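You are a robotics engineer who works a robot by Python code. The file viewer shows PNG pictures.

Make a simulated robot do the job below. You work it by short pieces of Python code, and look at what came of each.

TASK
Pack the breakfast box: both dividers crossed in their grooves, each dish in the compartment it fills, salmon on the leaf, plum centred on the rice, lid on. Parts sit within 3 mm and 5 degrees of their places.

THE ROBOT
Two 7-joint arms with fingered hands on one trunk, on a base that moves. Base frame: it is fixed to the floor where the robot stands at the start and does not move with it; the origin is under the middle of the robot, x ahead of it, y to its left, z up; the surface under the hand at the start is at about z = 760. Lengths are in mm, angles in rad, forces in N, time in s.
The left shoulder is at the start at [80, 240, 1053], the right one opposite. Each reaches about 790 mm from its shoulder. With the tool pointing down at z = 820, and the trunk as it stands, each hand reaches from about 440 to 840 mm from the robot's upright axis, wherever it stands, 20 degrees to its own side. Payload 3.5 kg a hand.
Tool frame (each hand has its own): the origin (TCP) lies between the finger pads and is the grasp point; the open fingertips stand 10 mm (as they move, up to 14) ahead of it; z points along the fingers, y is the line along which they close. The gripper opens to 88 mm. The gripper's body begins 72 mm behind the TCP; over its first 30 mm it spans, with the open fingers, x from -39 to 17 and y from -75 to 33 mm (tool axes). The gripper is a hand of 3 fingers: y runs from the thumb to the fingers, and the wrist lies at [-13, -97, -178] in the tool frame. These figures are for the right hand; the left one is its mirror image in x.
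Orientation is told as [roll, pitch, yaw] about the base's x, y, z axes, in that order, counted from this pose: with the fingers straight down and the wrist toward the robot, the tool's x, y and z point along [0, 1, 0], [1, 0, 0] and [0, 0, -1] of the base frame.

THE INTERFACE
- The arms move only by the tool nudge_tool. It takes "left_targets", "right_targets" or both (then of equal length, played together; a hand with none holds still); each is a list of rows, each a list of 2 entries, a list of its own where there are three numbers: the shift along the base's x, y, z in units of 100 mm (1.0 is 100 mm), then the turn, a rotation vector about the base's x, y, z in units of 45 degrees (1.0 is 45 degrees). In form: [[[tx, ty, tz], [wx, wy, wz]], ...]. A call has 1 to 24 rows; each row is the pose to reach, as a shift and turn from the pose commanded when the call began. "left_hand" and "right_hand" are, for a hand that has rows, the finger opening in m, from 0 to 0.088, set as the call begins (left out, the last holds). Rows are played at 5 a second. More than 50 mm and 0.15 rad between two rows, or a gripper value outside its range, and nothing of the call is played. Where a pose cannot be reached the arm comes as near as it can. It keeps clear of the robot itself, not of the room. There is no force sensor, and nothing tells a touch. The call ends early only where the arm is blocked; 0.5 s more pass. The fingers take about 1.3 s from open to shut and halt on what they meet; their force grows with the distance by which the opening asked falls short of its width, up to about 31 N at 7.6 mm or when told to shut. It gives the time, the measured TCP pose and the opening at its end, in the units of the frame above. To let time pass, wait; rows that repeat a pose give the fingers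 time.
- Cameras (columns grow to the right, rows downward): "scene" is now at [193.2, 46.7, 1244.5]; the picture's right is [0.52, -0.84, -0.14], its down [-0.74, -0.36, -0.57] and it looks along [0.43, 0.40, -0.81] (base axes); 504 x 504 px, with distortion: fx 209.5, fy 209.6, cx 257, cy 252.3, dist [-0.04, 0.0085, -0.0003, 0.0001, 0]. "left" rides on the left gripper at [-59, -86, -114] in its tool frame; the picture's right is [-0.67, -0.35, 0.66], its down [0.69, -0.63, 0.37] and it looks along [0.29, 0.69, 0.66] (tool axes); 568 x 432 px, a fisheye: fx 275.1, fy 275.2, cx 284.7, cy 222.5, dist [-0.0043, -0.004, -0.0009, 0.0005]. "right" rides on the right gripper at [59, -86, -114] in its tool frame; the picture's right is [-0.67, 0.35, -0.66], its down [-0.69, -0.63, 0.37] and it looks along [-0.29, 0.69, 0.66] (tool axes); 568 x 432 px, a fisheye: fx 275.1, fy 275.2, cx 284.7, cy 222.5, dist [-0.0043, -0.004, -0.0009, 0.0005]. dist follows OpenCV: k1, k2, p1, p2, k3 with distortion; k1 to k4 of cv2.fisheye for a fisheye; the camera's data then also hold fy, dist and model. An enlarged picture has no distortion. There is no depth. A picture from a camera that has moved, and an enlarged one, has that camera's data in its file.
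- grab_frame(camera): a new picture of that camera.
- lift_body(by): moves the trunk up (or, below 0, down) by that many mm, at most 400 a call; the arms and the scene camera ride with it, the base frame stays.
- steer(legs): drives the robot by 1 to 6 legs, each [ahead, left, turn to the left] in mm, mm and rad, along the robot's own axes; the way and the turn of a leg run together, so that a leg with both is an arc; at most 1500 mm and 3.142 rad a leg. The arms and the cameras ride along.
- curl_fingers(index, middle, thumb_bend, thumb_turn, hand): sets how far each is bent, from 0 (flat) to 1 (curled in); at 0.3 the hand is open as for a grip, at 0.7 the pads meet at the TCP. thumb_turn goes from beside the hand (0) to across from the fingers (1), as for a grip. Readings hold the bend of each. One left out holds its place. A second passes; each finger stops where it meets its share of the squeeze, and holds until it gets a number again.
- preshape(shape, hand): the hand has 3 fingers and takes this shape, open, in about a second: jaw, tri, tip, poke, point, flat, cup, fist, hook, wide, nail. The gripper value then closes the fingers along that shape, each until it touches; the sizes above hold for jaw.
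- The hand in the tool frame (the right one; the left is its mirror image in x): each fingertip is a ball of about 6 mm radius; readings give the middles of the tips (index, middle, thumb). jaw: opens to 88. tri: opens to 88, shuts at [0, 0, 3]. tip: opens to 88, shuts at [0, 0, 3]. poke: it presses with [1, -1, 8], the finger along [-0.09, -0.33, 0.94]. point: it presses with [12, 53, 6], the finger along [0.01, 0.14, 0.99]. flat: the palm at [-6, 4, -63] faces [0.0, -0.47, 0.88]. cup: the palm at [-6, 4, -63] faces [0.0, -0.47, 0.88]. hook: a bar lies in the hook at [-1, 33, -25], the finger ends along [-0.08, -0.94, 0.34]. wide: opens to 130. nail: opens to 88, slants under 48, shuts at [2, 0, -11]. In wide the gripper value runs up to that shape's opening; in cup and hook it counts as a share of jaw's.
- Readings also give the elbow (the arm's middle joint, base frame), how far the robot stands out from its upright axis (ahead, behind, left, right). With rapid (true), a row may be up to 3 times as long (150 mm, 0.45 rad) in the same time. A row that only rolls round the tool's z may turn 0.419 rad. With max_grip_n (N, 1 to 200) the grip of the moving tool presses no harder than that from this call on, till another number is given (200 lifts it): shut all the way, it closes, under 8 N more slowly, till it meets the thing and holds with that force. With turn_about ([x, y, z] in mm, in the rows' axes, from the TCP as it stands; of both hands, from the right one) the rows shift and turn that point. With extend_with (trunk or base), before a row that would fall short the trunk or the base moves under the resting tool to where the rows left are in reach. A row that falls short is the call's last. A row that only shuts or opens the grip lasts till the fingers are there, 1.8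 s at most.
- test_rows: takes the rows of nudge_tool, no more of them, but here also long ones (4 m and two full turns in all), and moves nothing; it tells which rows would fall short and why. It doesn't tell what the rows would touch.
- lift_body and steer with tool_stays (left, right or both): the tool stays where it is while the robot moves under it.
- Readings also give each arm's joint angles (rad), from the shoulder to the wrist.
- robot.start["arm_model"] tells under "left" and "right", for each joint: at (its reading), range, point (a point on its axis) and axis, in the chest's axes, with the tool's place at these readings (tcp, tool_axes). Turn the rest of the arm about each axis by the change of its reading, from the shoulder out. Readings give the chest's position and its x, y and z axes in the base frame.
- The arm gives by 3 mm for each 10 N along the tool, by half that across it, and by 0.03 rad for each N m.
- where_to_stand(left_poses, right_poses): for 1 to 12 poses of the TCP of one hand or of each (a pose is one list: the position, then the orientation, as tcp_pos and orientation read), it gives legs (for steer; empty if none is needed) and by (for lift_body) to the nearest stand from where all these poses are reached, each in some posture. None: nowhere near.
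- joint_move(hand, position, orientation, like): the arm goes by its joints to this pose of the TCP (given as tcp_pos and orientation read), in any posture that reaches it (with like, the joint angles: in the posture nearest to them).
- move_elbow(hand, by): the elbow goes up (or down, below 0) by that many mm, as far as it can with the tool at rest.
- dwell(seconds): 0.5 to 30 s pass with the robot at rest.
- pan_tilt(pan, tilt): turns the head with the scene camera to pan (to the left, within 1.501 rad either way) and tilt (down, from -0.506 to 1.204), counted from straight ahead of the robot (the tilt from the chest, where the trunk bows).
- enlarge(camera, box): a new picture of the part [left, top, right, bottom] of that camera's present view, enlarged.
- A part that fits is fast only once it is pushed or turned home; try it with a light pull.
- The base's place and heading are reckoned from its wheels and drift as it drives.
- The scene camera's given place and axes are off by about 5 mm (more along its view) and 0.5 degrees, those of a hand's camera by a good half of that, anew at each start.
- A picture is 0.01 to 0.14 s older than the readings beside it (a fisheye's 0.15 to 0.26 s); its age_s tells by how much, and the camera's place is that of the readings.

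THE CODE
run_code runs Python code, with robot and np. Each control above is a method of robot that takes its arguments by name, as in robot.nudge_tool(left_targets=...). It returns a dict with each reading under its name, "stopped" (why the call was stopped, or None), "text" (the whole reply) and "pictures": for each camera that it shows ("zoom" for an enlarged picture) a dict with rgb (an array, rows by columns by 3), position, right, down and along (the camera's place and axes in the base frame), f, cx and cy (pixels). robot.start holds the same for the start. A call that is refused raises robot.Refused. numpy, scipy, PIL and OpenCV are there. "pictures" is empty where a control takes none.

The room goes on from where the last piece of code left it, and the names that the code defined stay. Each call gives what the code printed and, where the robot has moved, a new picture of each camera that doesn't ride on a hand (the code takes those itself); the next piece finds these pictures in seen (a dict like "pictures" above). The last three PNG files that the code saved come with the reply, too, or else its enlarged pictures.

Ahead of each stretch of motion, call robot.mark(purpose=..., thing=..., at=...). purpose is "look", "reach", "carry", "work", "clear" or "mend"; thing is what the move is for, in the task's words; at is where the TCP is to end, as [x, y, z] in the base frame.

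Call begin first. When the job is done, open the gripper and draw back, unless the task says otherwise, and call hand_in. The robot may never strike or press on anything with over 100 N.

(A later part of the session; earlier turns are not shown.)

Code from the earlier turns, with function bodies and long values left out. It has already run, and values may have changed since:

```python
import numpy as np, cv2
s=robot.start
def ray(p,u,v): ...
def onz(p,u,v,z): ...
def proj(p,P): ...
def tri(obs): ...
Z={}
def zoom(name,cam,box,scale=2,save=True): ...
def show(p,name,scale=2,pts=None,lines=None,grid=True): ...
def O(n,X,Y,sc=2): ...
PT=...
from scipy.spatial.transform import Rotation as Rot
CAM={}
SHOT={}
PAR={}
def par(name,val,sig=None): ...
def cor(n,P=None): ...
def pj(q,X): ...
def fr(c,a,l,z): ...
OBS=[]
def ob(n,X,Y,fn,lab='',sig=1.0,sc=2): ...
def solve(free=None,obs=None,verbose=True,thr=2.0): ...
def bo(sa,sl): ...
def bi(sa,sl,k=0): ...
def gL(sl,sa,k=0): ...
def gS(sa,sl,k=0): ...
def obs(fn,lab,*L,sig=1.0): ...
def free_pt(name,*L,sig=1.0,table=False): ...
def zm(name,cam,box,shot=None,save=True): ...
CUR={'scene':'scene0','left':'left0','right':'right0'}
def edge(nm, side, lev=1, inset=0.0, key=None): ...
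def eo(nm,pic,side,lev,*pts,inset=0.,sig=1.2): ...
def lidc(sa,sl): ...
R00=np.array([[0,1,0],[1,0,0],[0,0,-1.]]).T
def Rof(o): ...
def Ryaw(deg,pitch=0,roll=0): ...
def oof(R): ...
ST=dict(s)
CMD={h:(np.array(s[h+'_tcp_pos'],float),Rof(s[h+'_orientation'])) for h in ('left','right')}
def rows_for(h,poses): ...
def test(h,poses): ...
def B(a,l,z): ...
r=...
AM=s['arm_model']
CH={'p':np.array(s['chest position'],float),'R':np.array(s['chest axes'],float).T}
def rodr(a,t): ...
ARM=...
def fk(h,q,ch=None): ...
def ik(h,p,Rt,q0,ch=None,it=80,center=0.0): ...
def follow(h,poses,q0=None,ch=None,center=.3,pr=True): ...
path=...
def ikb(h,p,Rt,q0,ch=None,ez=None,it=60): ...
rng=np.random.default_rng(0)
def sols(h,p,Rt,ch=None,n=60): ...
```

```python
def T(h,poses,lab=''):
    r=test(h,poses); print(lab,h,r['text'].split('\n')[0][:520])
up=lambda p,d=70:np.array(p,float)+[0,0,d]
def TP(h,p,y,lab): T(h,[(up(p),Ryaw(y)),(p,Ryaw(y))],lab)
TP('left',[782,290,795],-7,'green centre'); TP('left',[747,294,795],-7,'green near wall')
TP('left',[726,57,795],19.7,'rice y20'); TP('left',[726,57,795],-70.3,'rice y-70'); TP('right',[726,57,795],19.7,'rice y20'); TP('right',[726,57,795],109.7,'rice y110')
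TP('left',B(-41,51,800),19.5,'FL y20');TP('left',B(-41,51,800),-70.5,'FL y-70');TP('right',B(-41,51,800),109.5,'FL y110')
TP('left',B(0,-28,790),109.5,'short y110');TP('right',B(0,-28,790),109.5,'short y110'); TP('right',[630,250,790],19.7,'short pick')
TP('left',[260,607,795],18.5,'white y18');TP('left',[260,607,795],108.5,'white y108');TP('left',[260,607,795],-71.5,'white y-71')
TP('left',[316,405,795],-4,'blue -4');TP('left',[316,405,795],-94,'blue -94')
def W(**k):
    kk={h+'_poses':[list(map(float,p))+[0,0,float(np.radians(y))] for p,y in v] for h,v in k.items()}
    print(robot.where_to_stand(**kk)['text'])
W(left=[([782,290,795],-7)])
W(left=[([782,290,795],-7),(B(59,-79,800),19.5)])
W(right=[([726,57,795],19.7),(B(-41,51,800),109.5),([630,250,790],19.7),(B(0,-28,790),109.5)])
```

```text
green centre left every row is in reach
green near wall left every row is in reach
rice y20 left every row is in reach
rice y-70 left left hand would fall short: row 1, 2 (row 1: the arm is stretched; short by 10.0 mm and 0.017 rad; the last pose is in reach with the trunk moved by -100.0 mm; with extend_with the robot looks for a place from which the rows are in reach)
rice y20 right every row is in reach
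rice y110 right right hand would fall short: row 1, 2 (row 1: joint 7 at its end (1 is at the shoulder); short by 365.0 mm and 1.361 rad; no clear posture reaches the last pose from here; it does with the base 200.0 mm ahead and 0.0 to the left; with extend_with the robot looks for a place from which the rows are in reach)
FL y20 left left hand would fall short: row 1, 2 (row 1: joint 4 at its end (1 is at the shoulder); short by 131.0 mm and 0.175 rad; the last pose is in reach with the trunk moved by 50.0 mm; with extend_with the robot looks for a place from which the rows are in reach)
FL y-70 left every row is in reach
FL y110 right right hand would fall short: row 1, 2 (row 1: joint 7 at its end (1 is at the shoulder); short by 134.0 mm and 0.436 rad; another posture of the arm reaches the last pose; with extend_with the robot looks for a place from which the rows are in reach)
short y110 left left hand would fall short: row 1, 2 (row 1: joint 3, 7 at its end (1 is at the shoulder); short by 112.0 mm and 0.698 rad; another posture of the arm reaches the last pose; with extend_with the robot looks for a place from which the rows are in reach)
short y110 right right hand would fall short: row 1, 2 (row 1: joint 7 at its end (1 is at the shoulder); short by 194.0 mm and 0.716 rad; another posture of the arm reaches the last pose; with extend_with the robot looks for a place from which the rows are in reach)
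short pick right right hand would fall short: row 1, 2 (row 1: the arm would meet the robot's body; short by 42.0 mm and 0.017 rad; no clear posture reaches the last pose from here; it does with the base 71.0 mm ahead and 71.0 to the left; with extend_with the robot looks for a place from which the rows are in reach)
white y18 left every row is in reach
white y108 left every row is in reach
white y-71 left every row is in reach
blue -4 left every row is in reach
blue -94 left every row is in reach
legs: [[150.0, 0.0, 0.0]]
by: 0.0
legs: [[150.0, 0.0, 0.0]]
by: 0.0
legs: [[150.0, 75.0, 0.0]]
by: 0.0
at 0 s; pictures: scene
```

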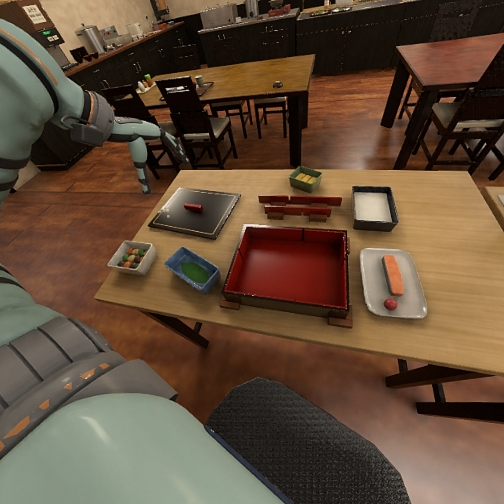

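```python
def sweep(h,p,R,ch=None,n=50,sgn=None):
    S=sols(h,p,R,ch,n); last={}
    for q,el,mg in S:
        key=(np.sign(q[5]),np.sign(q[4]),round(el[2]/25),el[1]>200)
        if key in last or (sgn and np.sign(q[5])!=sgn): continue
        last[key]=1; print('  ',q,el.round(),round(mg,2))
for dz in (0,100):
    ch={'p':CH['p']+[0,0,dz],'R':CH['R']}
    print('dz',dz,'short place 109.5'); sweep('left',B(0,-28,800),Ryaw(109.5),ch)
    print('dz',dz,'short pick 20'); sweep('left',[630,250,790],Ryaw(19.7),ch)
    print('dz',dz,'short pick -160'); sweep('left',[630,250,790],Ryaw(-160.3),ch)
    print('dz',dz,'mid 155'); sweep('left',B(40,0,860),Ryaw(155),ch)
```

```text
dz 0 short place 109.5
   [ 1.59  0.75 -1.41  1.81  2.74 -2.73 -1.77] [ 393.  332. 1033.] 0.13
   [ 1.6   0.75 -1.42  1.81 -2.75  2.72 -0.98] [ 394.  332. 1034.] 0.11
   [ 1.61  0.76 -1.44  1.81  2.7  -2.68 -1.82] [ 394.  332. 1038.] 0.16
   [ 1.62  0.76 -1.44  1.81 -2.69  2.66 -0.92] [ 394.  331. 1040.] 0.18
   [ 1.8   0.76 -1.66  1.81 -2.29  2.3  -0.66] [ 399.  318. 1085.] 0.56
   [ 1.88  0.75 -1.77  1.81 -2.14  2.16 -0.58] [ 400.  308. 1106.] 0.7
   [ 2.05  0.69 -1.99  1.81 -1.88  1.89 -0.48] [ 398.  282. 1147.] 0.57
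   [ 2.16  0.63 -2.13  1.8  -1.71  1.73 -0.45] [ 393.  259. 1172.] 0.43
dz 0 short pick 20
   [ 0.86  0.08  0.22  1.65  0.41 -1.96  0.92] [290. 231. 817.] 0.48
   [0.86 0.09 0.2  1.64 2.28 1.97 2.79] [290. 235. 817.] 0.21
   [ 0.91 -0.08  0.39  1.65  2.16  1.89  2.65] [290. 187. 822.] 0.32
   [ 0.93 -0.12  0.44  1.65  0.18 -1.87  0.66] [291. 176. 826.] 0.28
   [ 1.   -0.23  0.6   1.65  0.02 -1.78  0.5 ] [293. 142. 839.] 0.17
   [ 1.03 -0.27  0.66  1.66 -0.03 -1.75  0.44] [294. 131. 845.] 0.13
   [ 1.13 -0.36  0.85  1.66 -0.17 -1.64  0.29] [298. 102. 866.] 0.04
   [ 0.9   0.64 -0.36  1.65  0.95 -1.92  1.49] [304. 372. 873.] 0.87
   [ 1.17 -0.39  0.92  1.66  1.97  1.6   2.42] [299.  93. 875.] 0.01
   [ 0.95  0.76 -0.51  1.65  1.03 -1.85  1.58] [310. 395. 900.] 0.86
   [ 1.12  0.96 -0.84  1.66  1.15 -1.66  1.72] [323. 424. 960.] 0.85
   [ 1.18  1.   -0.94  1.66  1.17 -1.61  1.75] [326. 427. 977.] 0.85
   [ 1.25  1.03 -1.05  1.67 -2.86  1.55 -2.27] [330. 430. 995.] 0.0
   [ 1.3   1.05 -1.12  1.67  1.2  -1.51  1.8 ] [ 333.  430. 1006.] 0.84
   [ 1.45  1.1  -1.35  1.67  1.23 -1.39  1.86] [ 340.  428. 1040.] 0.84
   [ 1.46  1.1  -1.36  1.67 -2.7   1.39 -2.07] [ 341.  428. 1042.] 0.16
   [ 2.04 -0.39  2.22  1.66 -0.81 -0.88 -0.57] [ 339.   37. 1053.] 0.01
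   [ 2.1  -0.35  2.33  1.66  1.87  0.81  2.08] [ 344.   41. 1071.] 0.05
   [ 1.66  1.11 -1.65  1.67 -2.58  1.24 -1.91] [ 349.  418. 1081.] 0.29
   [ 2.22 -0.23  2.55  1.65 -0.93 -0.63 -0.83] [ 353.   58. 1111.] 0.02
   [ 2.23 -0.21  2.57  1.65 -0.93 -0.62 -0.84] [ 354.   60. 1114.] 0.0
   [ 2.22  0.81 -2.56  1.65  1.25 -0.64  2.18] [ 375.  316. 1190.] 0.0
dz 0 short pick -160
dz 0 mid 155
   [ 1.6   0.89 -1.25  1.56 -2.51  2.84 -0.63] [ 380.  368. 1053.] 0.02
   [ 1.66  0.91 -1.35  1.56 -2.3   2.66 -0.49] [ 381.  367. 1069.] 0.2
   [ 1.8   0.92 -1.55  1.56 -2.01  2.41 -0.35] [ 381.  361. 1101.] 0.45
   [ 2.33 -0.4   2.43  1.54 -1.64 -1.99  2.84] [ 314.   14. 1119.] 0.0
   [ 2.35 -0.39  2.46  1.54  0.18  1.97 -1.59] [ 315.   16. 1123.] 0.01
   [ 1.9   0.92 -1.71  1.56 -1.83  2.26 -0.29] [ 381.  353. 1125.] 0.6
   [ 2.39 -0.34  2.55  1.54  0.15  1.91 -1.52] [ 317.   22. 1138.] 0.02
   [ 2.04  0.88 -1.93  1.56 -1.61  2.08 -0.27] [ 380.  336. 1156.] 0.64
   [ 2.14  0.84 -2.09  1.55 -1.46  1.97 -0.27] [ 379.  319. 1177.] 0.48
   [ 2.24  0.78 -2.25  1.55 -1.29  1.85 -0.3 ] [ 376.  298. 1198.] 0.31
dz 100 short place 109.5
   [ 1.39  0.64 -1.43  1.66 -2.85  2.54 -0.89] [ 381.  321. 1062.] 0.01
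   [ 1.43  0.65 -1.49  1.66 -2.74  2.45 -0.81] [ 385.  319. 1072.] 0.12
   [ 1.49  0.65 -1.57  1.66 -2.6   2.33 -0.71] [ 391.  314. 1088.] 0.27
   [ 1.69  0.62 -1.83  1.65 -2.22  1.99 -0.49] [ 405.  291. 1137.] 0.64
   [ 1.7   0.62 -1.85  1.65 -2.2   1.98 -0.49] [ 405.  290. 1139.] 0.66
   [ 1.79  0.59 -1.97  1.65  2.25 -1.83 -2.41] [ 409.  274. 1161.] 0.59
   [ 2.06  0.39 -2.36  1.64  2.4  -1.38 -2.69] [ 406.  202. 1220.] 0.2
   [ 2.16  0.26 -2.53  1.63 -1.26  1.19 -0.37] [ 396.  161. 1237.] 0.03
   [ 2.17  0.25 -2.54  1.63 -1.25  1.18 -0.38] [ 395.  158. 1238.] 0.02
dz 100 short pick 20
   [ 0.74  0.04  0.21  1.48  0.22 -1.57  0.79] [257. 229. 894.] 0.44
   [0.74 0.04 0.21 1.48 2.43 1.57 3.  ] [257. 228. 894.] 0.0
   [ 0.81 -0.16  0.47  1.48  0.02 -1.48  0.54] [260. 174. 904.] 0.24
   [ 0.85 -0.22  0.57  1.49 -0.05 -1.44  0.45] [263. 156. 911.] 0.18
   [ 0.87 -0.26  0.64  1.49 -0.1  -1.41  0.4 ] [265. 145. 916.] 0.14
   [ 0.76  0.49 -0.32  1.48  2.81  1.6  -2.8 ] [274. 342. 927.] 0.05
   [ 0.78  0.54 -0.38  1.48  0.66 -1.59  1.34] [277. 352. 935.] 0.94
   [ 1.02 -0.38  0.93  1.49  2.17  1.29  2.6 ] [276. 107. 943.] 0.02
   [ 0.85  0.68 -0.59  1.49  0.77 -1.54  1.49] [291. 381. 965.] 1.03
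   [ 1.01  0.84 -0.91  1.49  0.89 -1.42  1.67] [ 312.  405. 1015.] 1.02
   [ 1.24  0.95 -1.3   1.5  -2.86  1.26 -2.  ] [ 338.  411. 1072.] 0.0
   [ 1.45  0.97 -1.64  1.5   1.02 -1.12  1.97] [ 357.  401. 1115.] 0.93
   [ 1.91 -0.3   2.41  1.49 -0.69 -0.6  -0.86] [ 357.   65. 1123.] 0.1
   [ 1.52  0.96 -1.73  1.5  -2.69  1.07 -1.71] [ 363.  395. 1128.] 0.17
   [ 1.94 -0.27  2.47  1.49  2.16  0.56  1.93] [ 361.   70. 1132.] 0.09
   [ 1.97 -0.24  2.54  1.49 -0.69 -0.53 -1.  ] [ 365.   74. 1141.] 0.03
   [ 1.67  0.92 -1.98  1.5  -2.6   0.95 -1.54] [ 376.  376. 1157.] 0.26
   [ 1.76  0.88 -2.12  1.5   1.05 -0.87  2.17] [ 383.  362. 1173.] 0.44
dz 100 short pick -160
dz 100 mid 155
   [ 1.33  0.76 -1.12  1.46  2.86 -2.81 -1.32] [ 369.  358. 1069.] 0.0
   [ 1.4   0.79 -1.24  1.46 -2.49  2.58 -0.47] [ 375.  359. 1090.] 0.29
   [ 1.43  0.8  -1.29  1.46  2.72 -2.51 -1.58] [ 377.  358. 1098.] 0.14
   [ 1.5   0.81 -1.4   1.46 -2.24  2.37 -0.34] [ 381.  356. 1115.] 0.49
   [ 2.14 -0.4   2.48  1.45 -1.67 -1.77  2.83] [ 331.   27. 1170.] 0.0
   [ 1.75  0.81 -1.79  1.46  2.69 -2.01 -2.  ] [ 393.  337. 1172.] 0.18
   [ 2.15 -0.38  2.52  1.45  0.36  1.75 -1.39] [ 333.   29. 1175.] 0.02
   [ 1.9   0.75 -2.04  1.46  2.75 -1.81 -2.19] [ 399.  313. 1206.] 0.11
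   [ 1.97  0.71 -2.16  1.46 -1.39  1.72 -0.19] [ 400.  299. 1221.] 0.41
at 0 s; pictures: none, as the robot has not moved
```

```python
def Rt(yaw,tilt=0,pitch=0):
    # tilt: about the tool's y (closing axis); + turns the fingers toward tool +x ; pitch: about tool x
    return Ryaw(yaw)@Rot.from_rotvec([0,np.radians(tilt),0]).as_matrix()@Rot.from_rotvec([np.radians(pitch),0,0]).as_matrix()
print(Rt(19.7,-30)[:,2],Rt(109.5,-30)[:,2])
def bestA(h,p,R,ch,n=25,zmin=900):
    lo,hi=ARM[h]['rng'].T; out=[]
    for ez in (900,950,1000,1050,1100,1150):
        for q0 in ([1.2,.9,-.9,1.6,1.2,-1.6,1.5],[1.2,.9,-.9,1.6,2.4,-1.8,-1.0],[.9,.4,-.2,1.8,0,-1.5,2.3]):
            q,e,pts=ikb(h,np.array(p,float),R,q0,ch,ez=ez+ch['p'][2]-CH['p'][2])
            if e<3e-3 and q[5]<0 and pts[3][1]>150: out.append((q,pts[3],np.minimum(q-lo,hi-q).min())); break
    return out
for dz in (0,80):
    ch={'p':CH['p']+[0,0,dz],'R':CH['R']}
    for t in (-25,-35,-45):
        print('dz',dz,'tilt',t,'place')
        for q,el,mg in bestA('left',B(-10,-28,800),Rt(109.5,t),ch): print('   ',q,el.round(),round(mg,2))
    for t in (-20,0,15,30):
        print('dz',dz,'tilt',t,'long place')
        for q,el,mg in bestA('left',B(18,0,850),Rt(-160.5,t),ch): print('   ',q,el.round(),round(mg,2))
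```

```text
[ 0.17 -0.47 -0.87] [ 0.47  0.17 -0.87]
dz 0 tilt -25 place
    [ 1.7   0.68 -1.61  2.02  2.53 -2.71 -1.34] [ 403.  303. 1050.] 0.16
    [ 1.89  0.65 -1.82  2.02  2.33 -2.28 -1.64] [ 407.  280. 1100.] 0.5
    [ 2.1   0.57 -2.04  2.01  2.24 -1.93 -1.84] [ 401.  244. 1150.] 0.5
dz 0 tilt -35 place
    [ 1.72  0.62 -1.7   2.05  2.56 -2.82 -1.07] [ 407.  285. 1050.] 0.05
    [ 1.92  0.57 -1.89  2.05  2.3  -2.33 -1.42] [ 409.  257. 1100.] 0.47
    [ 2.12  0.47 -2.1   2.04  2.2  -1.95 -1.63] [ 401.  215. 1150.] 0.47
dz 0 tilt -45 place
    [ 1.95  0.47 -1.99  2.05  2.29 -2.38 -1.2 ] [ 410.  227. 1100.] 0.46
    [ 2.17  0.34 -2.19  2.05  2.18 -1.95 -1.43] [ 396.  176. 1150.] 0.38
dz 0 tilt -20 long place
dz 0 tilt 0 long place
dz 0 tilt 15 long place
    [ 1.06  0.93 -0.56  1.7   2.85 -2.41 -0.97] [317. 425. 950.] 0.01
    [ 1.21  1.08 -0.83  1.7   2.8  -2.1  -1.26] [ 320.  442. 1000.] 0.07
    [ 1.42  1.18 -1.16  1.71  2.81 -1.87 -1.49] [ 324.  447. 1050.] 0.05
dz 0 tilt 30 long place
    [ 0.86  0.83 -0.26  1.73  2.84 -2.46 -1.08] [287. 422. 900.] 0.02
    [ 0.95  1.03 -0.51  1.74  2.76 -2.1  -1.4 ] [288. 453. 950.] 0.1
    [ 1.11  1.18 -0.79  1.75  2.78 -1.86 -1.63] [ 291.  468. 1000.] 0.08
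    [ 1.33  1.28 -1.14  1.76  2.84 -1.66 -1.85] [ 297.  471. 1050.] 0.02
dz 80 tilt -25 place
    [ 1.57  0.59 -1.72  1.88  2.18 -2.47 -1.54] [ 399.  291. 1080.] 0.39
    [ 1.77  0.53 -1.94  1.88  2.09 -2.1  -1.73] [ 410.  260. 1130.] 0.63
    [ 1.98  0.41 -2.18  1.87  2.07 -1.73 -1.88] [ 410.  211. 1180.] 0.39
dz 80 tilt -35 place
    [ 1.6   0.52 -1.81  1.9   2.17 -2.54 -1.31] [ 402.  271. 1080.] 0.32
    [ 1.8   0.44 -2.03  1.89  2.06 -2.13 -1.51] [ 411.  233. 1130.] 0.54
    [ 2.02  0.29 -2.26  1.88  2.04 -1.72 -1.68] [ 405.  174. 1180.] 0.3
dz 80 tilt -45 place
    [ 1.63  0.43 -1.92  1.88  2.19 -2.6  -1.08] [ 404.  245. 1080.] 0.26
    [ 1.84  0.32 -2.14  1.88  2.06 -2.15 -1.31] [ 409.  197. 1130.] 0.43
dz 80 tilt -20 long place
    [ 1.45  0.79 -1.32  1.4   2.81 -2.33 -0.89] [ 379.  356. 1080.] 0.05
    [ 1.66  0.81 -1.67  1.4   2.84 -2.04 -1.17] [ 391.  344. 1130.] 0.02
dz 80 tilt 0 long place
    [ 1.15  0.87 -0.88  1.56  2.67 -2.32 -1.03] [ 336.  401. 1030.] 0.19
    [ 1.34  0.97 -1.2   1.56  2.66 -2.02 -1.28] [ 349.  407. 1080.] 0.2
    [ 1.57  1.   -1.54  1.57  2.72 -1.77 -1.5 ] [ 362.  400. 1130.] 0.14
    [ 1.81  0.97 -1.92  1.56  2.85 -1.55 -1.74] [ 374.  377. 1180.] 0.01
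dz 80 tilt 15 long place
    [ 0.91  0.81 -0.53  1.62  2.63 -2.4  -1.12] [298. 410. 980.] 0.23
    [ 1.06  0.97 -0.82  1.63  2.59 -2.05 -1.39] [ 310.  432. 1030.] 0.27
    [ 1.25  1.08 -1.14  1.64  2.63 -1.79 -1.6 ] [ 323.  439. 1080.] 0.23
    [ 1.5   1.13 -1.5   1.64  2.72 -1.57 -1.81] [ 337.  433. 1130.] 0.15
dz 80 tilt 30 long place
    [ 0.81  0.9  -0.49  1.65  2.57 -2.11 -1.52] [272. 436. 980.] 0.29
    [ 0.96  1.06 -0.77  1.66  2.6  -1.82 -1.75] [ 284.  457. 1030.] 0.26
    [ 1.16  1.17 -1.11  1.67  2.68 -1.6  -1.95] [ 298.  463. 1080.] 0.18
    [ 1.44  1.22 -1.51  1.67  2.81 -1.4  -2.17] [ 315.  456. 1130.] 0.05
at 0 s; pictures: none, as the robot has not moved
```

```python
import time
def upd(r):
    global ST
    ST=r; CH['p']=np.array(r['chest position'],float); CH['R']=np.array(r['chest axes'],float).T
def meas(h='left'): return np.array(ST[h+'_tcp_pos'],float),Rof(ST[h+'_orientation'])
def brief(r,h='left'):
    print('t',r['time'],'stopped',r['stopped'],'pos',r[h+'_tcp_pos'],'ori',np.degrees(r[h+'_orientation']),'open',r[h+'_opening'],'q',r[h+'_joint angles'],'elb',r[h+'_elbow'],'chest',r['chest position'],'base',r['robot x, y, heading'])
robot.mark(purpose='reach',thing='long divider',at=[677,266,790])
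r=robot.lift_body(by=100); upd(r); print(r['text'])
for h in CMD: CMD[h]=meas(h)
pl=[([677,266,860],Ryaw(20)),([677,266,790],Ryaw(20)),([677,266,860],Ryaw(20)),([600,240,870],Ryaw(-40)),([520,220,870],Ryaw(-100)),(B(18,0,855),Ryaw(-160.5)),(B(18,0,790),Ryaw(-160.5)),(B(18,0,860),Ryaw(-160.5))]
T('left',pl,'long')
ps=[([630,250,860],Ryaw(20)),([630,250,790],Ryaw(20)),([630,250,860],Ryaw(20)),([560,230,870],Ryaw(-50)),([490,210,870],Ryaw(-120)),([440,180,865],Ryaw(-190)),(B(-10,-28,855),Ryaw(-250.5)),(B(-10,-28,790),Ryaw(-250.5))]
T('left',ps,'short')
TP('left',[747,294,795],-7,'green near wall');TP('left',[726,57,795],19.7,'rice y20');TP('left',B(0,0,835),19.5,'lid place')
```

```text
time: 1.8
left_tcp_pos: [386.9, 403.8, 1135.7]
left_orientation: [-0.001, 0.008, 0.001]
left_opening: 87.8
left_shape: jaw
left_bend: [0.3, 0.3, 0.3, 0.97]
left_fingertips: [[-5.2, 48.9, 2.0], [9.0, 50.1, 3.2], [1.2, -49.8, 0.9]]
left_joint angles: [-0.288, 1.66, 0.876, 2.105, 2.077, -1.639, 1.038]
left_elbow: [48.8, 539.3, 1208.5]
right_tcp_pos: [439.6, -341.1, 1137.2]
right_orientation: [0.0, -0.001, 0.001]
right_opening: 87.5
right_shape: jaw
right_bend: [0.3, 0.3, 0.3, 0.97]
right_fingertips: [[4.8, 50.0, 2.5], [-8.8, 49.9, 3.3], [0.0, -50.5, 1.2]]
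right_joint angles: [0.902, 1.777, -0.36, 2.129, -2.053, 1.539, -2.822]
right_elbow: [120.6, -526.4, 1249.5]
trunk travel left (down, up): [-243.0, 211.0]
robot x, y, heading: [1.5, -4.9, -0.001]
stands out: [503.0, 230.0, 607.0, 596.0]
chest position: [9.3, 0.6, 1166.5]
chest axes: [[0.9926, 0.0, -0.1214], [0.0, 1.0, -0.0002], [0.1214, 0.0002, 0.9926]]
head pan, tilt: [0.569, 0.737]
long left every row is in reach
short left left hand would fall short: row 6, 7, 8 (row 6: the arm would meet the robot's body; short by 19.0 mm and 1.658 rad; another posture of the arm reaches the last pose; with extend_with the robot looks for a place from which the rows are in reach)
green near wall left left hand would fall short: row 1, 2 (row 1: the arm is stretched; short by 15.0 mm and 0.0 rad; the last pose is in reach with the trunk moved by -150.0 mm; with extend_with the robot looks for a place from which the rows are in reach)
rice y20 left left hand would fall short: row 1, 2 (row 1: the arm is stretched; short by 21.0 mm and 0.017 rad; the last pose is in reach with the trunk moved by -150.0 mm; with extend_with the robot looks for a place from which the rows are in reach)
lid place left every row is in reach
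at 2 s; pictures: scene
```

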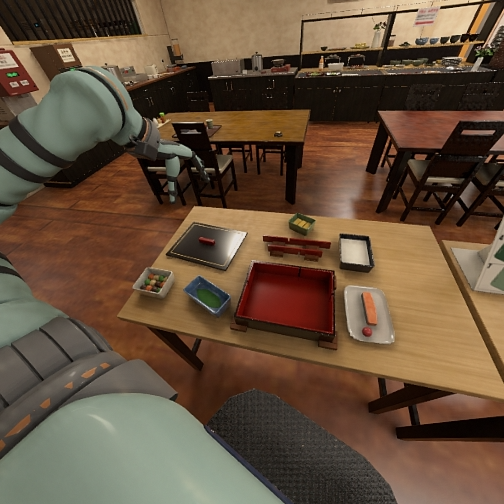

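```python
def TS(h,poses,lab=''):
    r=test(h,poses); print(lab,'|',r['text'].split('\n')[0].replace('with extend_with the robot looks for a place from which the rows are in reach','').replace('left hand would fall short: ','')[:260]); return 'every row' in r['text']
for t in (0,-15,-30,15):
  for via in ((470,260),(420,300),(480,200),(400,240)):
    ps=[([630,250,860],Rt(20,t)),([630,250,790],Rt(20,t)),([630,250,850],Rt(20,t)),([560,260,855],Rt(-50,t)),([*via,855],Rt(-120,t)),([*via,855],Rt(-160,t)),([*via,855],Rt(-190,t)),([*via,855],Rt(-220,t)),(B(-10,-28,855),Rt(-250.5,t)),(B(-10,-28,790),Rt(-250.5,t))]
    TS('left',ps,f'{t} {via}')
for q,el,mg in bestA('left',B(-10,-28,800),Rt(109.5,0),CH): print('   ',q,el.round(),round(mg,2))
for q,el,mg in bestA('left',[440,180,865],Rt(-190,0),CH): print('   ',q,el.round(),round(mg,2))
```

```text
0 (470, 260) | row 7, 8, 9, 10 (row 7: the arm would meet the robot's body; short by 0.0 mm and 1.169 rad; another posture of the arm reaches the last pose; )
0 (420, 300) | row 7, 8, 9, 10 (row 7: the arm would meet the robot's body; short by 0.0 mm and 1.204 rad; another posture of the arm reaches the last pose; )
0 (480, 200) | row 7, 8, 9, 10 (row 7: the arm would meet the robot's body; short by 0.0 mm and 1.431 rad; another posture of the arm reaches the last pose; )
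0 (400, 240) | row 7, 8, 9, 10 (row 7: the arm would meet the robot's body; short by 0.0 mm and 1.623 rad; another posture of the arm reaches the last pose; )
-15 (470, 260) | row 7, 8, 9, 10 (row 7: the arm would meet the robot's body; short by 0.0 mm and 0.995 rad; another posture of the arm reaches the last pose; )
-15 (420, 300) | row 7, 8, 9, 10 (row 7: the arm would meet the robot's body; short by 0.0 mm and 0.995 rad; another posture of the arm reaches the last pose; )
-15 (480, 200) | row 7, 8, 9, 10 (row 7: the arm would meet the robot's body; short by 0.0 mm and 1.274 rad; another posture of the arm reaches the last pose; )
-15 (400, 240) | row 7, 8, 9, 10 (row 7: the arm would meet the robot's body; short by 0.0 mm and 1.379 rad; another posture of the arm reaches the last pose; )
-30 (470, 260) | row 6, 7, 8, 9, 10 (row 6: joint 5 at its end (1 is at the shoulder); short by 1.0 mm and 0.716 rad; another posture of the arm reaches the last pose; )
-30 (420, 300) | row 6, 7, 8, 9, 10 (row 6: joint 5 at its end (1 is at the shoulder); short by 1.0 mm and 0.646 rad; another posture of the arm reaches the last pose; )
-30 (480, 200) | row 6, 7, 8, 9, 10 (row 6: joint 5 at its end (1 is at the shoulder); short by 1.0 mm and 0.559 rad; another posture of the arm reaches the last pose; )
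-30 (400, 240) | row 7, 8, 9, 10 (row 7: the arm would meet the robot's body; short by 0.0 mm and 1.134 rad; another posture of the arm reaches the last pose; )
15 (470, 260) | row 7, 8, 9, 10 (row 7: joint 3, 5, 7 at its end (1 is at the shoulder); short by 2.0 mm and 0.785 rad; another posture of the arm reaches the last pose; )
15 (420, 300) | row 7, 8, 9, 10 (row 7: joint 3, 7 at its end (1 is at the shoulder); short by 2.0 mm and 1.047 rad; another posture of the arm reaches the last pose; )
15 (480, 200) | row 7, 8, 9, 10 (row 7: joint 3, 5, 7 at its end (1 is at the shoulder); short by 2.0 mm and 0.925 rad; another posture of the arm reaches the last pose; )
15 (400, 240) | row 7, 8, 9, 10 (row 7: the arm would meet the robot's body; short by 0.0 mm and 1.85 rad; another posture of the arm reaches the last pose; )
    [ 1.19  0.52 -1.33  1.48  2.28 -2.66 -2.05] [ 334.  306. 1050.] 0.2
    [ 1.38  0.54 -1.61  1.48  2.21 -2.25 -2.3 ] [ 354.  296. 1100.] 0.61
    [ 1.59  0.5  -1.91  1.48  2.24 -1.91 -2.48] [ 367.  269. 1150.] 0.52
    [ 1.28  0.72 -1.26  1.36  2.7  -2.39 -1.48] [ 336.  352. 1100.] 0.16
    [ 1.48  0.75 -1.59  1.37  2.72 -2.07 -1.76] [ 349.  344. 1150.] 0.15
at 2 s; pictures: scene
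```

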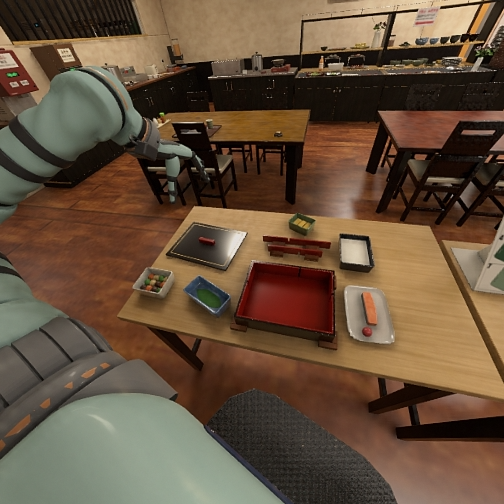

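```python
def rows_for(h,poses):
    p0,Rc=CMD[h]; out=[]; prev=np.zeros(3)
    for p,R in poses:
        v=Rot.from_matrix(R@Rc.T).as_rotvec(); n=np.linalg.norm(v)
        if n>1e-6:
            c=[v+2*np.pi*k*v/n for k in (-1,0,1)]; v=min(c,key=lambda x:np.linalg.norm(x-prev))
        prev=v; out.append([((np.array(p,float)-p0)/100).tolist(),(v/(np.pi/4)).tolist()])
    return out
for t in (0,-15):
  for via in ((470,260),(420,300),(400,240)):
    ps=[([630,250,860],Rt(20,t)),([630,250,790],Rt(20,t)),([630,250,850],Rt(20,t)),([560,260,855],Rt(-50,t)),([*via,855],Rt(-120,t)),([*via,855],Rt(-160,t)),([*via,855],Rt(-175,t)),([*via,855],Rt(-190,t)),([*via,855],Rt(-220,t)),(B(-10,-28,855),Rt(-250.5,t)),(B(-10,-28,790),Rt(-250.5,t))]
    try: TS('left',ps,f'{t} {via}')
    except robot.Refused as e: print('ref',e)
```

```text
0 (470, 260) | every row is in reach
0 (420, 300) | every row is in reach
0 (400, 240) | every row is in reach
-15 (470, 260) | every row is in reach
-15 (420, 300) | every row is in reach
-15 (400, 240) | every row is in reach
at 2 s; pictures: scene
```

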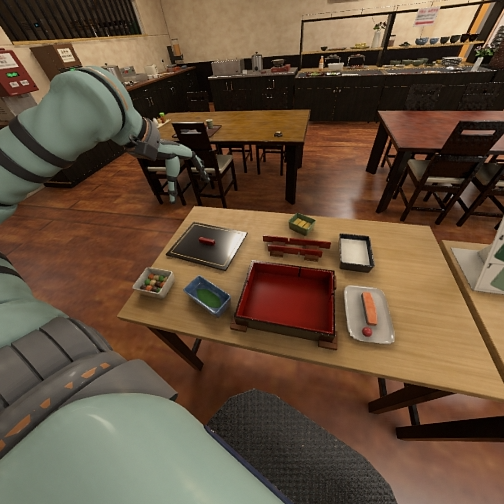

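```python
YAW={'left':0.,'right':0.}
def cur6(h='left'):
    o=np.degrees(ST[h+'_orientation']); y=o[2]+360*np.round((YAW[h]-o[2])/360)
    return np.r_[ST[h+'_tcp_pos'],o[0],o[1],y]
def P6(p,yaw,roll=0,pitch=0): return np.r_[np.array(p,float),roll,pitch,yaw]
def path6(W,v=40,w=8,blend=.5,ease=True,nmin=2):
    W=[np.array(x,float) for x in W]; pts=[W[0]]
    for i in range(1,len(W)-1):
        bl=blend[i-1] if np.ndim(blend) else blend
        f0,f1=bl if np.ndim(bl) else (bl,bl)
        a=W[i]+(W[i-1]-W[i])*f0; b=W[i]+(W[i+1]-W[i])*f1
        for t in np.linspace(0,1,15): pts.append((1-t)**2*a+2*t*(1-t)*W[i]+t*t*b)
    pts.append(W[-1]); pts=np.array(pts); d=np.diff(pts,axis=0)
    c=np.maximum(np.linalg.norm(d[:,:3],axis=1)/v,np.linalg.norm(d[:,3:],axis=1)/w)+1e-9
    S=np.r_[0,np.cumsum(c)]; L=S[-1]
    if ease:
        n=max(int(np.ceil(L+2)),nmin); wt=np.ones(n)
        if n>=5: wt[0]=.4; wt[1]=.8; wt[-1]=.3; wt[-2]=.6
        elif n>=2: wt[0]=.6; wt[-1]=.5
    else:
        n=max(int(np.ceil(L)),nmin); wt=np.ones(n)
    ss=np.cumsum(wt)/wt.sum()*L
    return np.stack([np.interp(ss,S,pts[:,k]) for k in range(6)],1)
def rows6(h,Q):
    CMD[h]=meas(h); return rows_for(h,[(q[:3],Rof(np.radians(q[3:]))) for q in Q])
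def go(W,h='left',hand=None,v=40,w=8,blend=.5,ease=True,check=True,dry=False,nmin=2,**kw):
    Q=path6([cur6(h)]+list(W),v,w,blend,ease,nmin); rows=rows6(h,Q)
    assert len(rows)<=24,len(rows)
    if check:
        t=robot.test_rows(**{h+'_targets':rows})['text']
        if 'every row' not in t or dry:
            print(len(rows),'rows',t); 
            if dry: print(Q.round(1))
            return None
    a={h+'_targets':rows}; a.update(kw)
    if hand is not None: a[h+'_hand']=hand/1000
    if w>8.5 or v>49: a['rapid']=True
    r=robot.nudge_tool(**a); upd(r); YAW[h]=Q[-1,5]; print(len(rows),'rows; err',cur6(h)-Q[-1]); brief(r,h); return r
def rel(d,n=2,h='left',hand=None,rot=(0,0,0),hold=0,**kw):
    rows=[[(np.array(d,float)*i/n/100).tolist(),(np.array(rot,float)*i/n/45).tolist()] for i in range(1,n+1)]; rows+=[rows[-1]]*hold
    a={h+'_targets':rows}; a.update(kw)
    if hand is not None: a[h+'_hand']=hand/1000
    r=robot.nudge_tool(**a); upd(r); YAW[h]+=rot[2]; brief(r,h); return r
NS=[0]
def newshot():
    NS[0]+=1
    for c in CUR:
        CUR[c]=c+str(NS[0])
def shotpar(n):
    k='sh_'+SHOT[n]
    if k not in PAR: par(k,np.zeros(6),[.4,.4,.4,.0012,.0012,.0012])
def grab(name,cam,save=True,**k):
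    p=robot.grab_frame(camera=cam)['pictures'][cam]; Z[name]=p; CAM[name]=cam; SHOT[name]=CUR[cam]
    if save: show(p,name,2,**k)
    return p
def zat(name,cam,X,half=None,save=True,lines=None,pts=None):
    # zoom on 3D points X
    f=robot.grab_frame(camera=cam)['pictures'][cam]; Z['_f']=f; CAM['_f']=cam; SHOT['_f']=CUR[cam]
    q=proj(cor('_f'),X); c=(q.min(0)+q.max(0))/2; hh=half or max((q.max(0)-q.min(0)).max()/2+6,42 if cam=='scene' else 30)
    H,Wd=f['rgb'].shape[:2]
    box=[max(0,c[0]-hh),max(0,c[1]-hh),min(Wd,c[0]+hh),min(H,c[1]+hh)]
    zm(name,cam,[int(round(b)) for b in box],save=False)
    if save: show(cor(name),name,2,lines=lines,pts=pts)
    return Z[name]
robot.mark(purpose='reach',thing='long divider',at=[677,266,790])
r=go([P6([665,270,900],19.9),P6([677,266,845],19.9)],hand=26,v=42)
print(r['left_fingertips'],r['left_bend'])
newshot(); grab('L1','left')
```

```text
13 rows; err [-0.9   0.1   3.9  -0.17 -0.23 -0.13]
t 6.1 stopped None pos [676.1, 266.1, 848.9] ori [-0.17 -0.23 19.77] open 25.8 q [1.031, 0.641, -0.721, 1.096, 0.901, -1.361, 1.309] elb [309.7, 355.6, 1037.5] chest [8.6, -0.0, 1166.0] base [1.5, -4.9, -0.001]
[[-4.8, 19.1, 2.1], [9.0, 18.9, 3.7], [-0.3, -20.4, 2.6]] [0.58, 0.58, 0.58, 1.0]
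at 6 s; pictures: scene, L1.png
```

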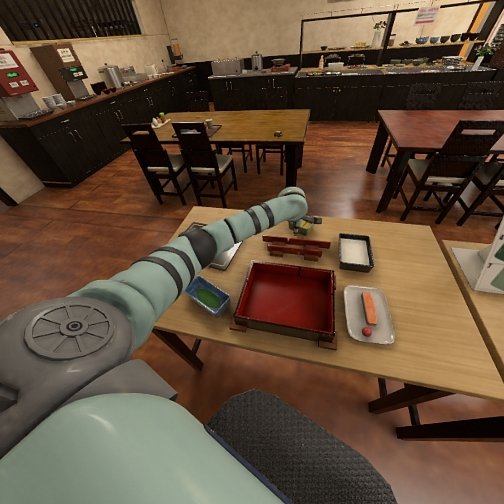

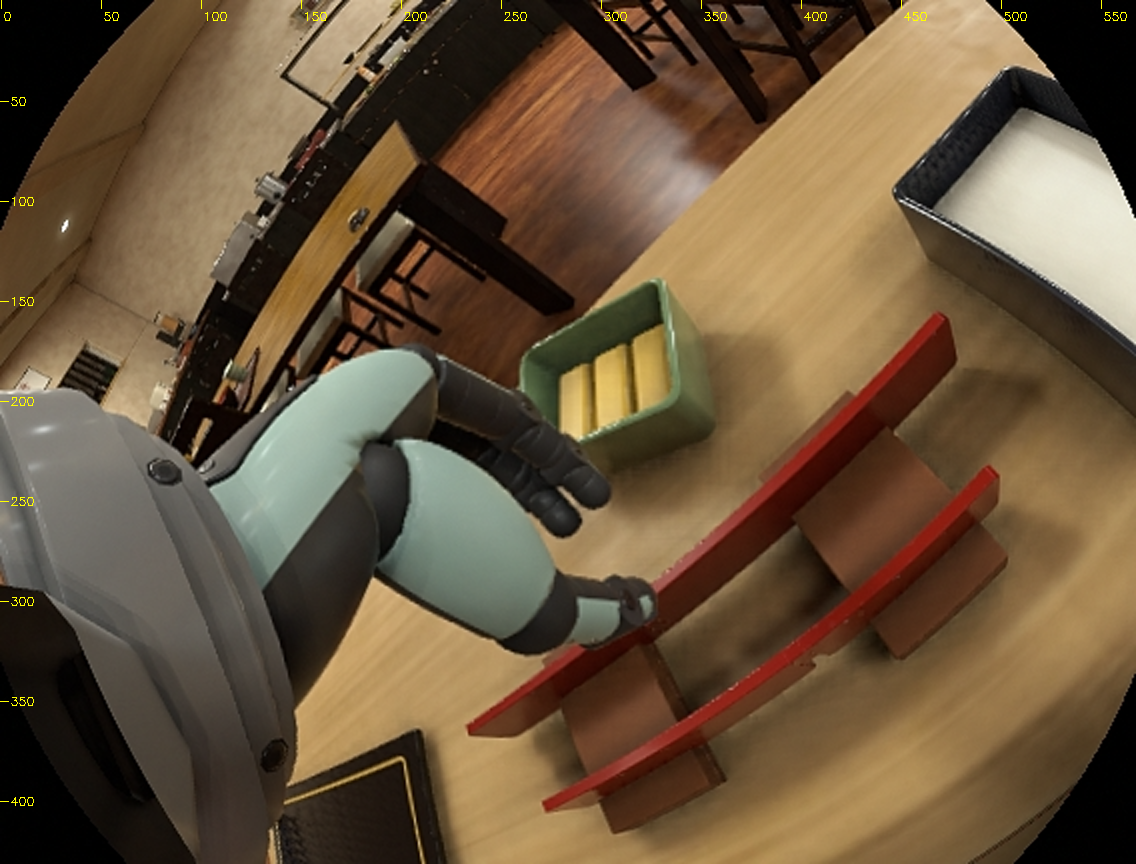

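```python
zm('d1_R','left',[410,140,520,290])
zm('d1_L','left',[222,310,342,425])
zm('d1_M','left',[365,265,475,375])
```

```text
at 6 s; pictures: d1_R.png, d1_L.png, d1_M.png
```

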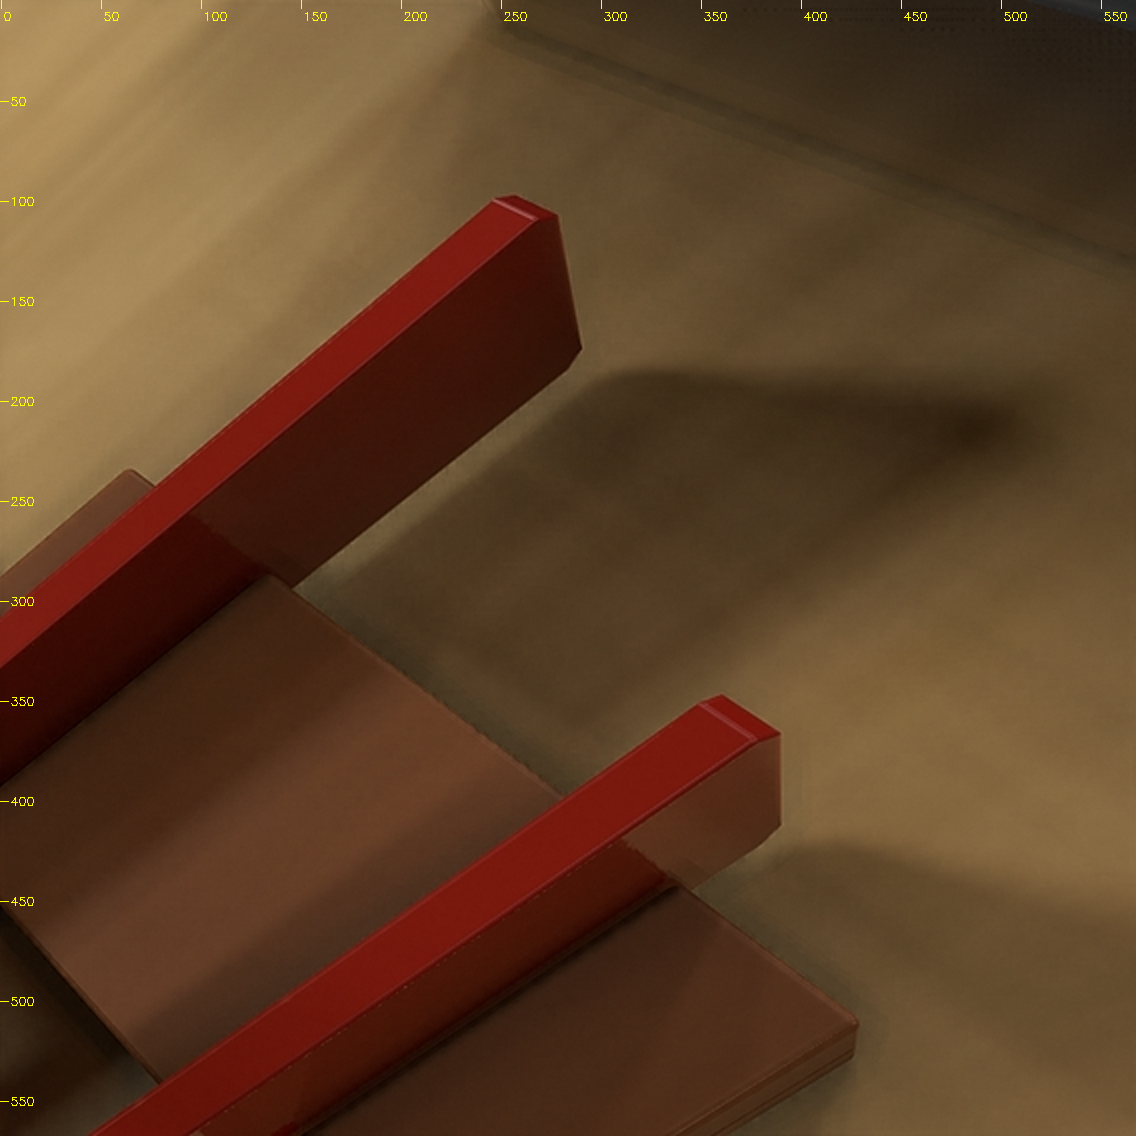

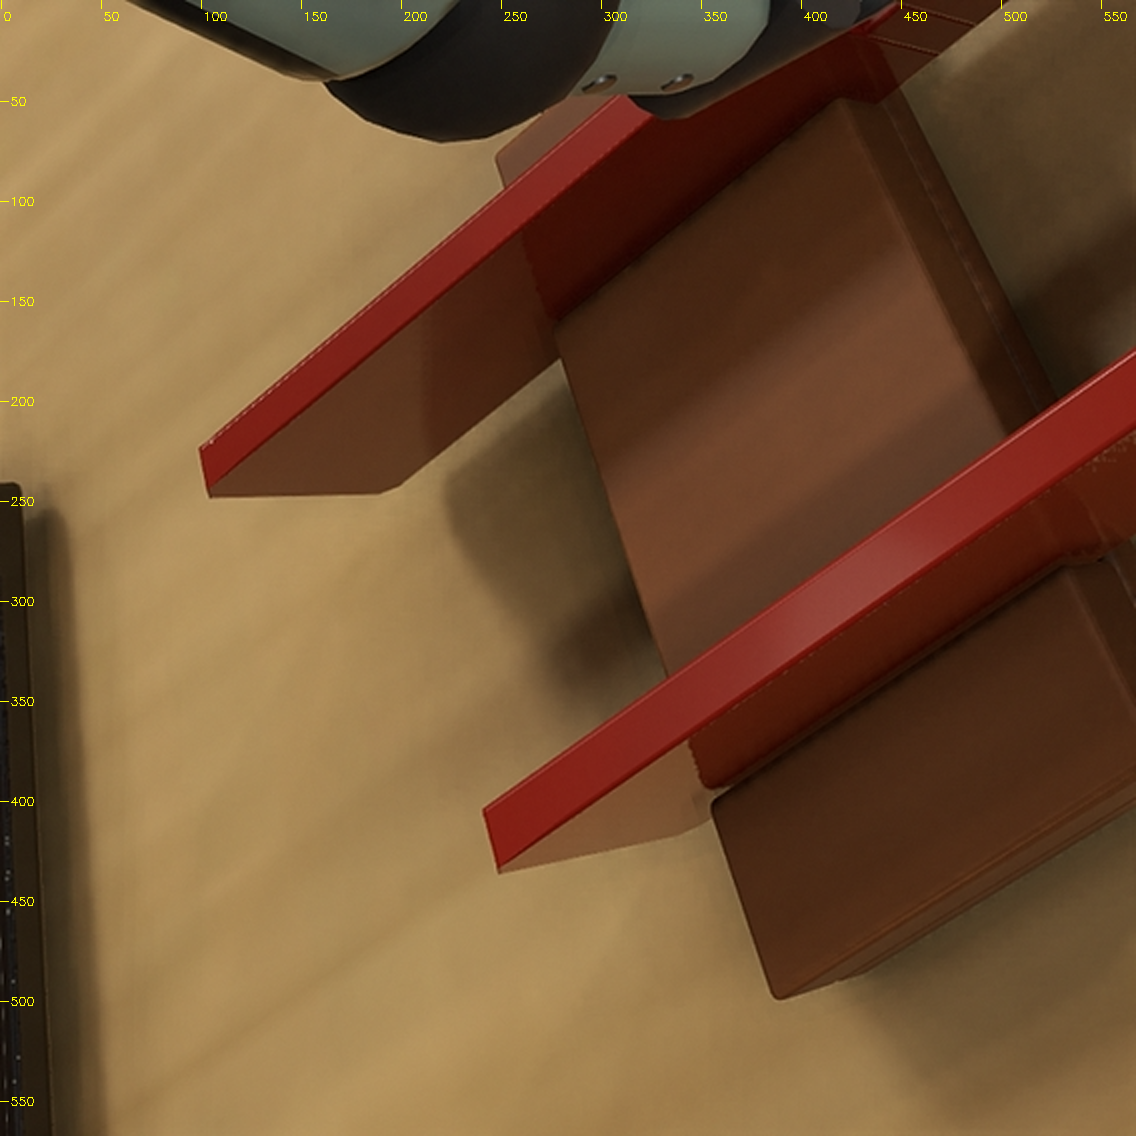

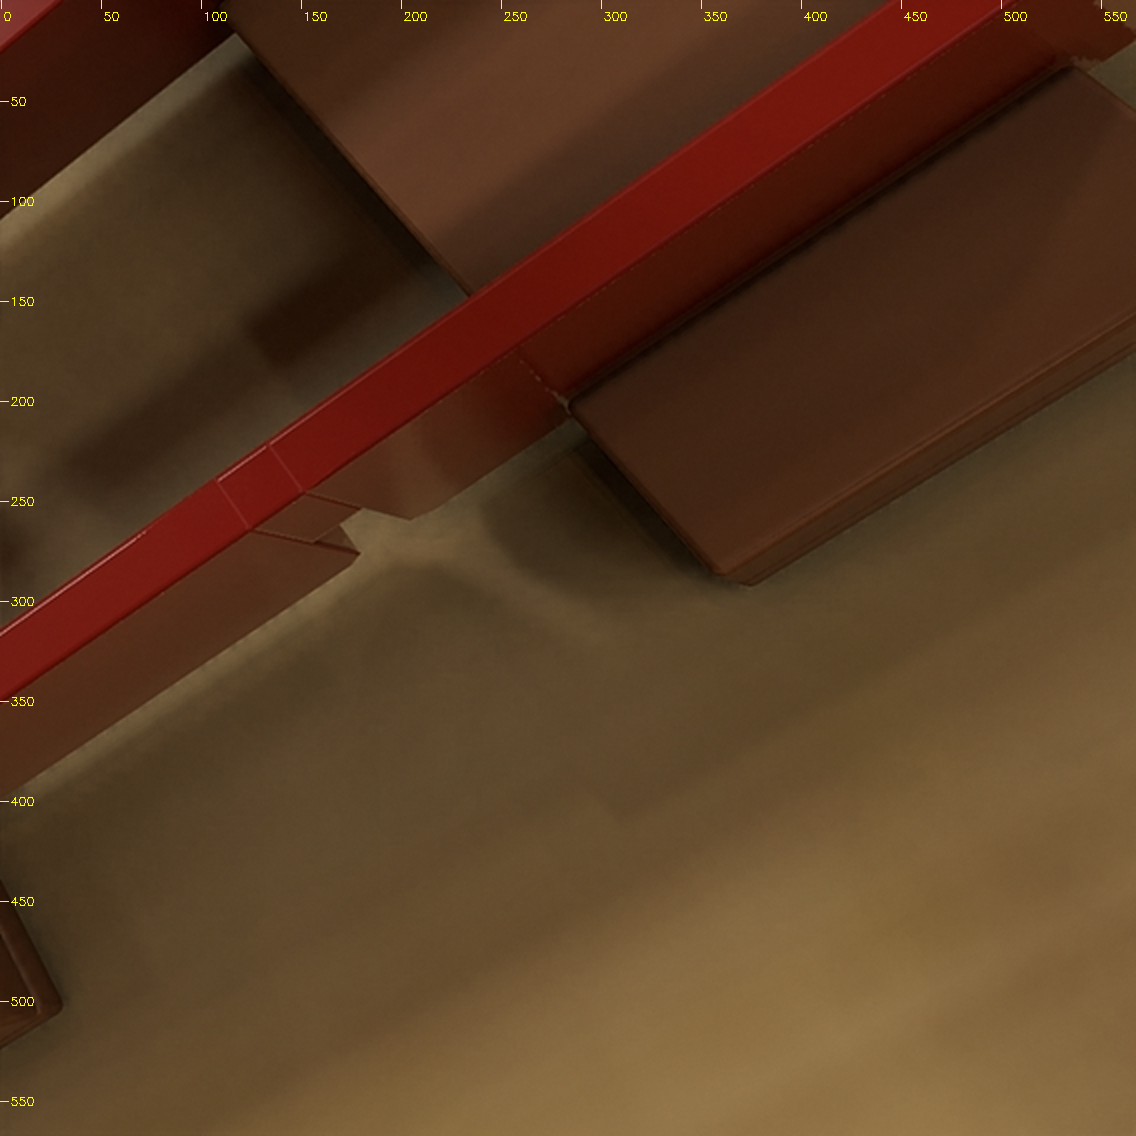

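```python
drop=['longL','longR','longNl','longNr','longLb','longRb','shortL','shortR','shortRb']
OBS[:]=[o for o in OBS if o[5] not in drop]
for k in drop: PAR.pop('pt_'+k)
par('dv',[4.5,31,2,797.5]); par('dL',[677,266,.347]); par('dS',[630,250,.347]); par('dlen',[130.5,100.5]); par('slot',[28,-18,5.5])
def dloc(P,which,sa,sl,kind):
    t,H,c,_=P['dv']; hl=P['dlen'][0 if which=='L' else 1]; s0=P['slot'][0 if which=='L' else 1]; sw=P['slot'][2]/2
    l,z={'top':(sl*(hl-c),0),'et':(sl*hl,-c),'eb':(sl*hl,-H+c),'bot':(sl*(hl-c),-H),'mid':(sl*(hl-c/2),-c/4),'midb':(sl*(hl-c/2),-H+c/2),'st':(s0+sl*sw,0),'sm':(s0+sl*sw,-H/2),'sb':(s0+sl*sw,-H)}[kind]
    return np.array([sa*t/2,l,z])
def dv(which,sa,sl,kind):
    def fn(P):
        x=dloc(P,which,sa,sl,kind); return fr(P['d'+which],x[0],x[1],P['dv'][3]+x[2])
    return fn
def dob(pic,which,L,sig=1.0,f=None):
    for sa,sl,kind,x,y in L: ob(pic,x,y,(f or dv)(which,sa,sl,kind),f'{which}{sa}{sl}{kind}',sig)
dob('d1_R','L',[(1,-1,'top',492,198),(-1,-1,'top',538,219),(1,-1,'et',515,195),(-1,-1,'et',558,215),(-1,-1,'eb',582,349),(-1,-1,'bot',568,370)])
dob('d1_R','S',[(1,-1,'top',697,702),(-1,-1,'top',757,741),(1,-1,'et',722,694),(-1,-1,'et',781,733),(-1,-1,'eb',781,825),(-1,-1,'bot',762,843)])
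dob('d1_L','L',[(1,1,'top',200,449),(-1,1,'top',208,490),(-1,1,'et',210,497),(-1,1,'eb',380,493),(-1,1,'bot',400,485)])
dob('d1_L','S',[(1,1,'top',484,809),(-1,1,'top',498,868),(-1,1,'et',499,873),(-1,1,'eb',675,835)])
dob('d1_M','S',[(1,1,'st',218,481),(-1,1,'st',250,529),(1,-1,'st',269,444),(-1,-1,'st',303,492),(-1,1,'sm',316,543),(-1,-1,'sm',360,508)])
for n,w_,sl,kind,sa in (('longL','L',1,'mid',0),('longR','L',-1,'mid',0),('longLb','L',1,'midb',-1),('longRb','L',-1,'midb',-1),('shortL','S',1,'mid',0),('shortR','S',-1,'mid',0),('shortRb','S',-1,'midb',-1)):
    obs(dv(w_,sa,sl,kind),n,*PT[n],sig=1.5)
dob('div_s','L',[(-1,1,'sm',381,390),(-1,-1,'sm',399,390)],sig=1.5)
dob('green_l','L',[(-1,1,'sm',986,1031),(-1,-1,'sm',1008,989)],sig=1.5)
obs(lambda P:np.array([*P['pt_blockbot'],P['zt'][0]]),'blockbot',('d1_R',855,1056),sig=2)
obs(lambda P:np.array([*P['pt_blockbot2'],P['zt'][0]]),'blockbot2',('d1_M',753,586),sig=2)
obs(lidc(1,-1),'lidBR',('L1',419,729),sig=1)
eo('rice','L1','B',1,(905,178),(995,76),sig=1); eo('green','L1','B',1,(535,345),(645,282),sig=1)
for n in ('L0','S0','R0','L1'): shotpar(n)
SD=solve()
```

```text
cost 53.614201501603915 n 387
m_scene [1.2397, 1.0038, 4.3467, 0.0105, -0.0052, 0.0037] +- [1.8166, 1.5194, 2.4795, 0.0019, 0.0019, 0.002]
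m_left [-0.6958, 0.7648, -2.9493, 0.0018, -0.0007, -0.0009] +- [1.456, 1.4699, 2.1242, 0.0017, 0.0016, 0.0018]
m_right [0.102, -0.6586, 3.8018, -0.0062, 0.0014, -0.0009] +- [1.771, 1.6371, 2.5071, 0.0025, 0.0031, 0.0027]
box [438.6682, 182.8752, 0.3389] +- [1.6084, 1.5125, 0.002]
bo [106.6039, 136.46] +- [0.2352, 0.3029]
bi [97.685, 127.9415] +- [0.2182, 0.2858]
bz [817.3572, 766.596] +- [2.0482, 2.1516]
gr [18.0018, -27.8519, 6.2816] +- [0.1334, 0.2035, 0.168]
zt [760.5292] +- [2.1176]
rice [727.6977, 57.3304, 0.3429] +- [1.8134, 1.5806, 0.0034]
rice_d [75.2721, 54.9354, 42.5147, 6.1894] +- [0.318, 0.2545, 0.6895, 0.6497]
blue [317.3667, 406.1474, -0.0692] +- [1.6332, 1.651, 0.0039]
blue_d [37.1134, 75.1636, 41.8537, 5.0622] +- [0.2628, 0.3957, 1.0861, 1.2274]
white [261.3243, 607.4545, 0.3226] +- [1.6855, 1.9654, 0.0035]
white_d [47.2948, 55.3916, 41.6546, 4.8777] +- [0.2317, 0.498, 1.1517, 0.7436]
green [783.5106, 290.2482, -0.1239] +- [1.801, 1.4314, 0.0043]
green_d [37.4922, 47.2243, 42.5096, 6.1649] +- [0.2669, 0.1941, 0.8336, 1.1058]
lid [512.8388, 586.0446, 0.2128] +- [1.805, 2.0807, 0.0029]
lid_d [105.8264, 135.9967, 8.895, 0.0] +- [0.456, 0.6213, 1.5228, 0.01]
dv [4.8575, 31.9429, 2.0519, 797.9106] +- [0.0856, 0.2421, 0.0918, 2.0778]
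dL [678.8886, 267.4619, 0.3391] +- [1.5854, 1.4237, 0.0025]
dS [631.8052, 250.9006, 0.3392] +- [1.5766, 1.4279, 0.0024]
dlen [130.7282, 100.8433] +- [0.3948, 0.3138]
slot [28.3025, -17.9013, 5.5978] +- [0.3807, 0.1547, 0.1627]
  res bL_s oFL [0.54 2.15]
  res blue_s blueR0 [-3.02]
  res blue_s blueR0 [2.86]
at 6 s; pictures: none, as the robot has not moved
```

```python
robot.mark(purpose='reach',thing='long divider',at=[679,268,791])
r=go([P6([679.3,267.6,815],19.43),P6([679.3,267.6,791],19.43)],v=20)
r=rel([0,0,0],n=1,hand=0)
print(r['left_fingertips'],r['left_bend'])
newshot(); grab('L2','left')
zm('g2','left',[250,230,360,340])
```

```text
5 rows; err [-1.    1.2  -0.8   0.11 -0.23 -0.24]
t 7.6 stopped None pos [678.3, 268.8, 790.2] ori [ 0.11 -0.23 19.19] open 25.8 q [1.011, 0.562, -0.763, 0.909, 0.801, -1.155, 1.227] elb [310.1, 333.0, 1023.7] chest [8.7, -0.2, 1166.0] base [1.5, -4.9, -0.001]
t 9.1 stopped None pos [678.9, 270.8, 789.0] ori [ 0.11 -0.23 19.19] open 0.1 q [1.011, 0.562, -0.763, 0.908, 0.801, -1.154, 1.227] elb [310.1, 333.0, 1023.7] chest [9.0, -0.0, 1165.9] base [1.5, -4.9, -0.001]
[[-5.2, 5.3, 2.3], [9.5, 4.7, 4.5], [-0.1, -5.2, 1.6]] [0.7, 0.7, 0.7, 1.0]
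at 9 s; pictures: scene, L2.png, g2.png
```

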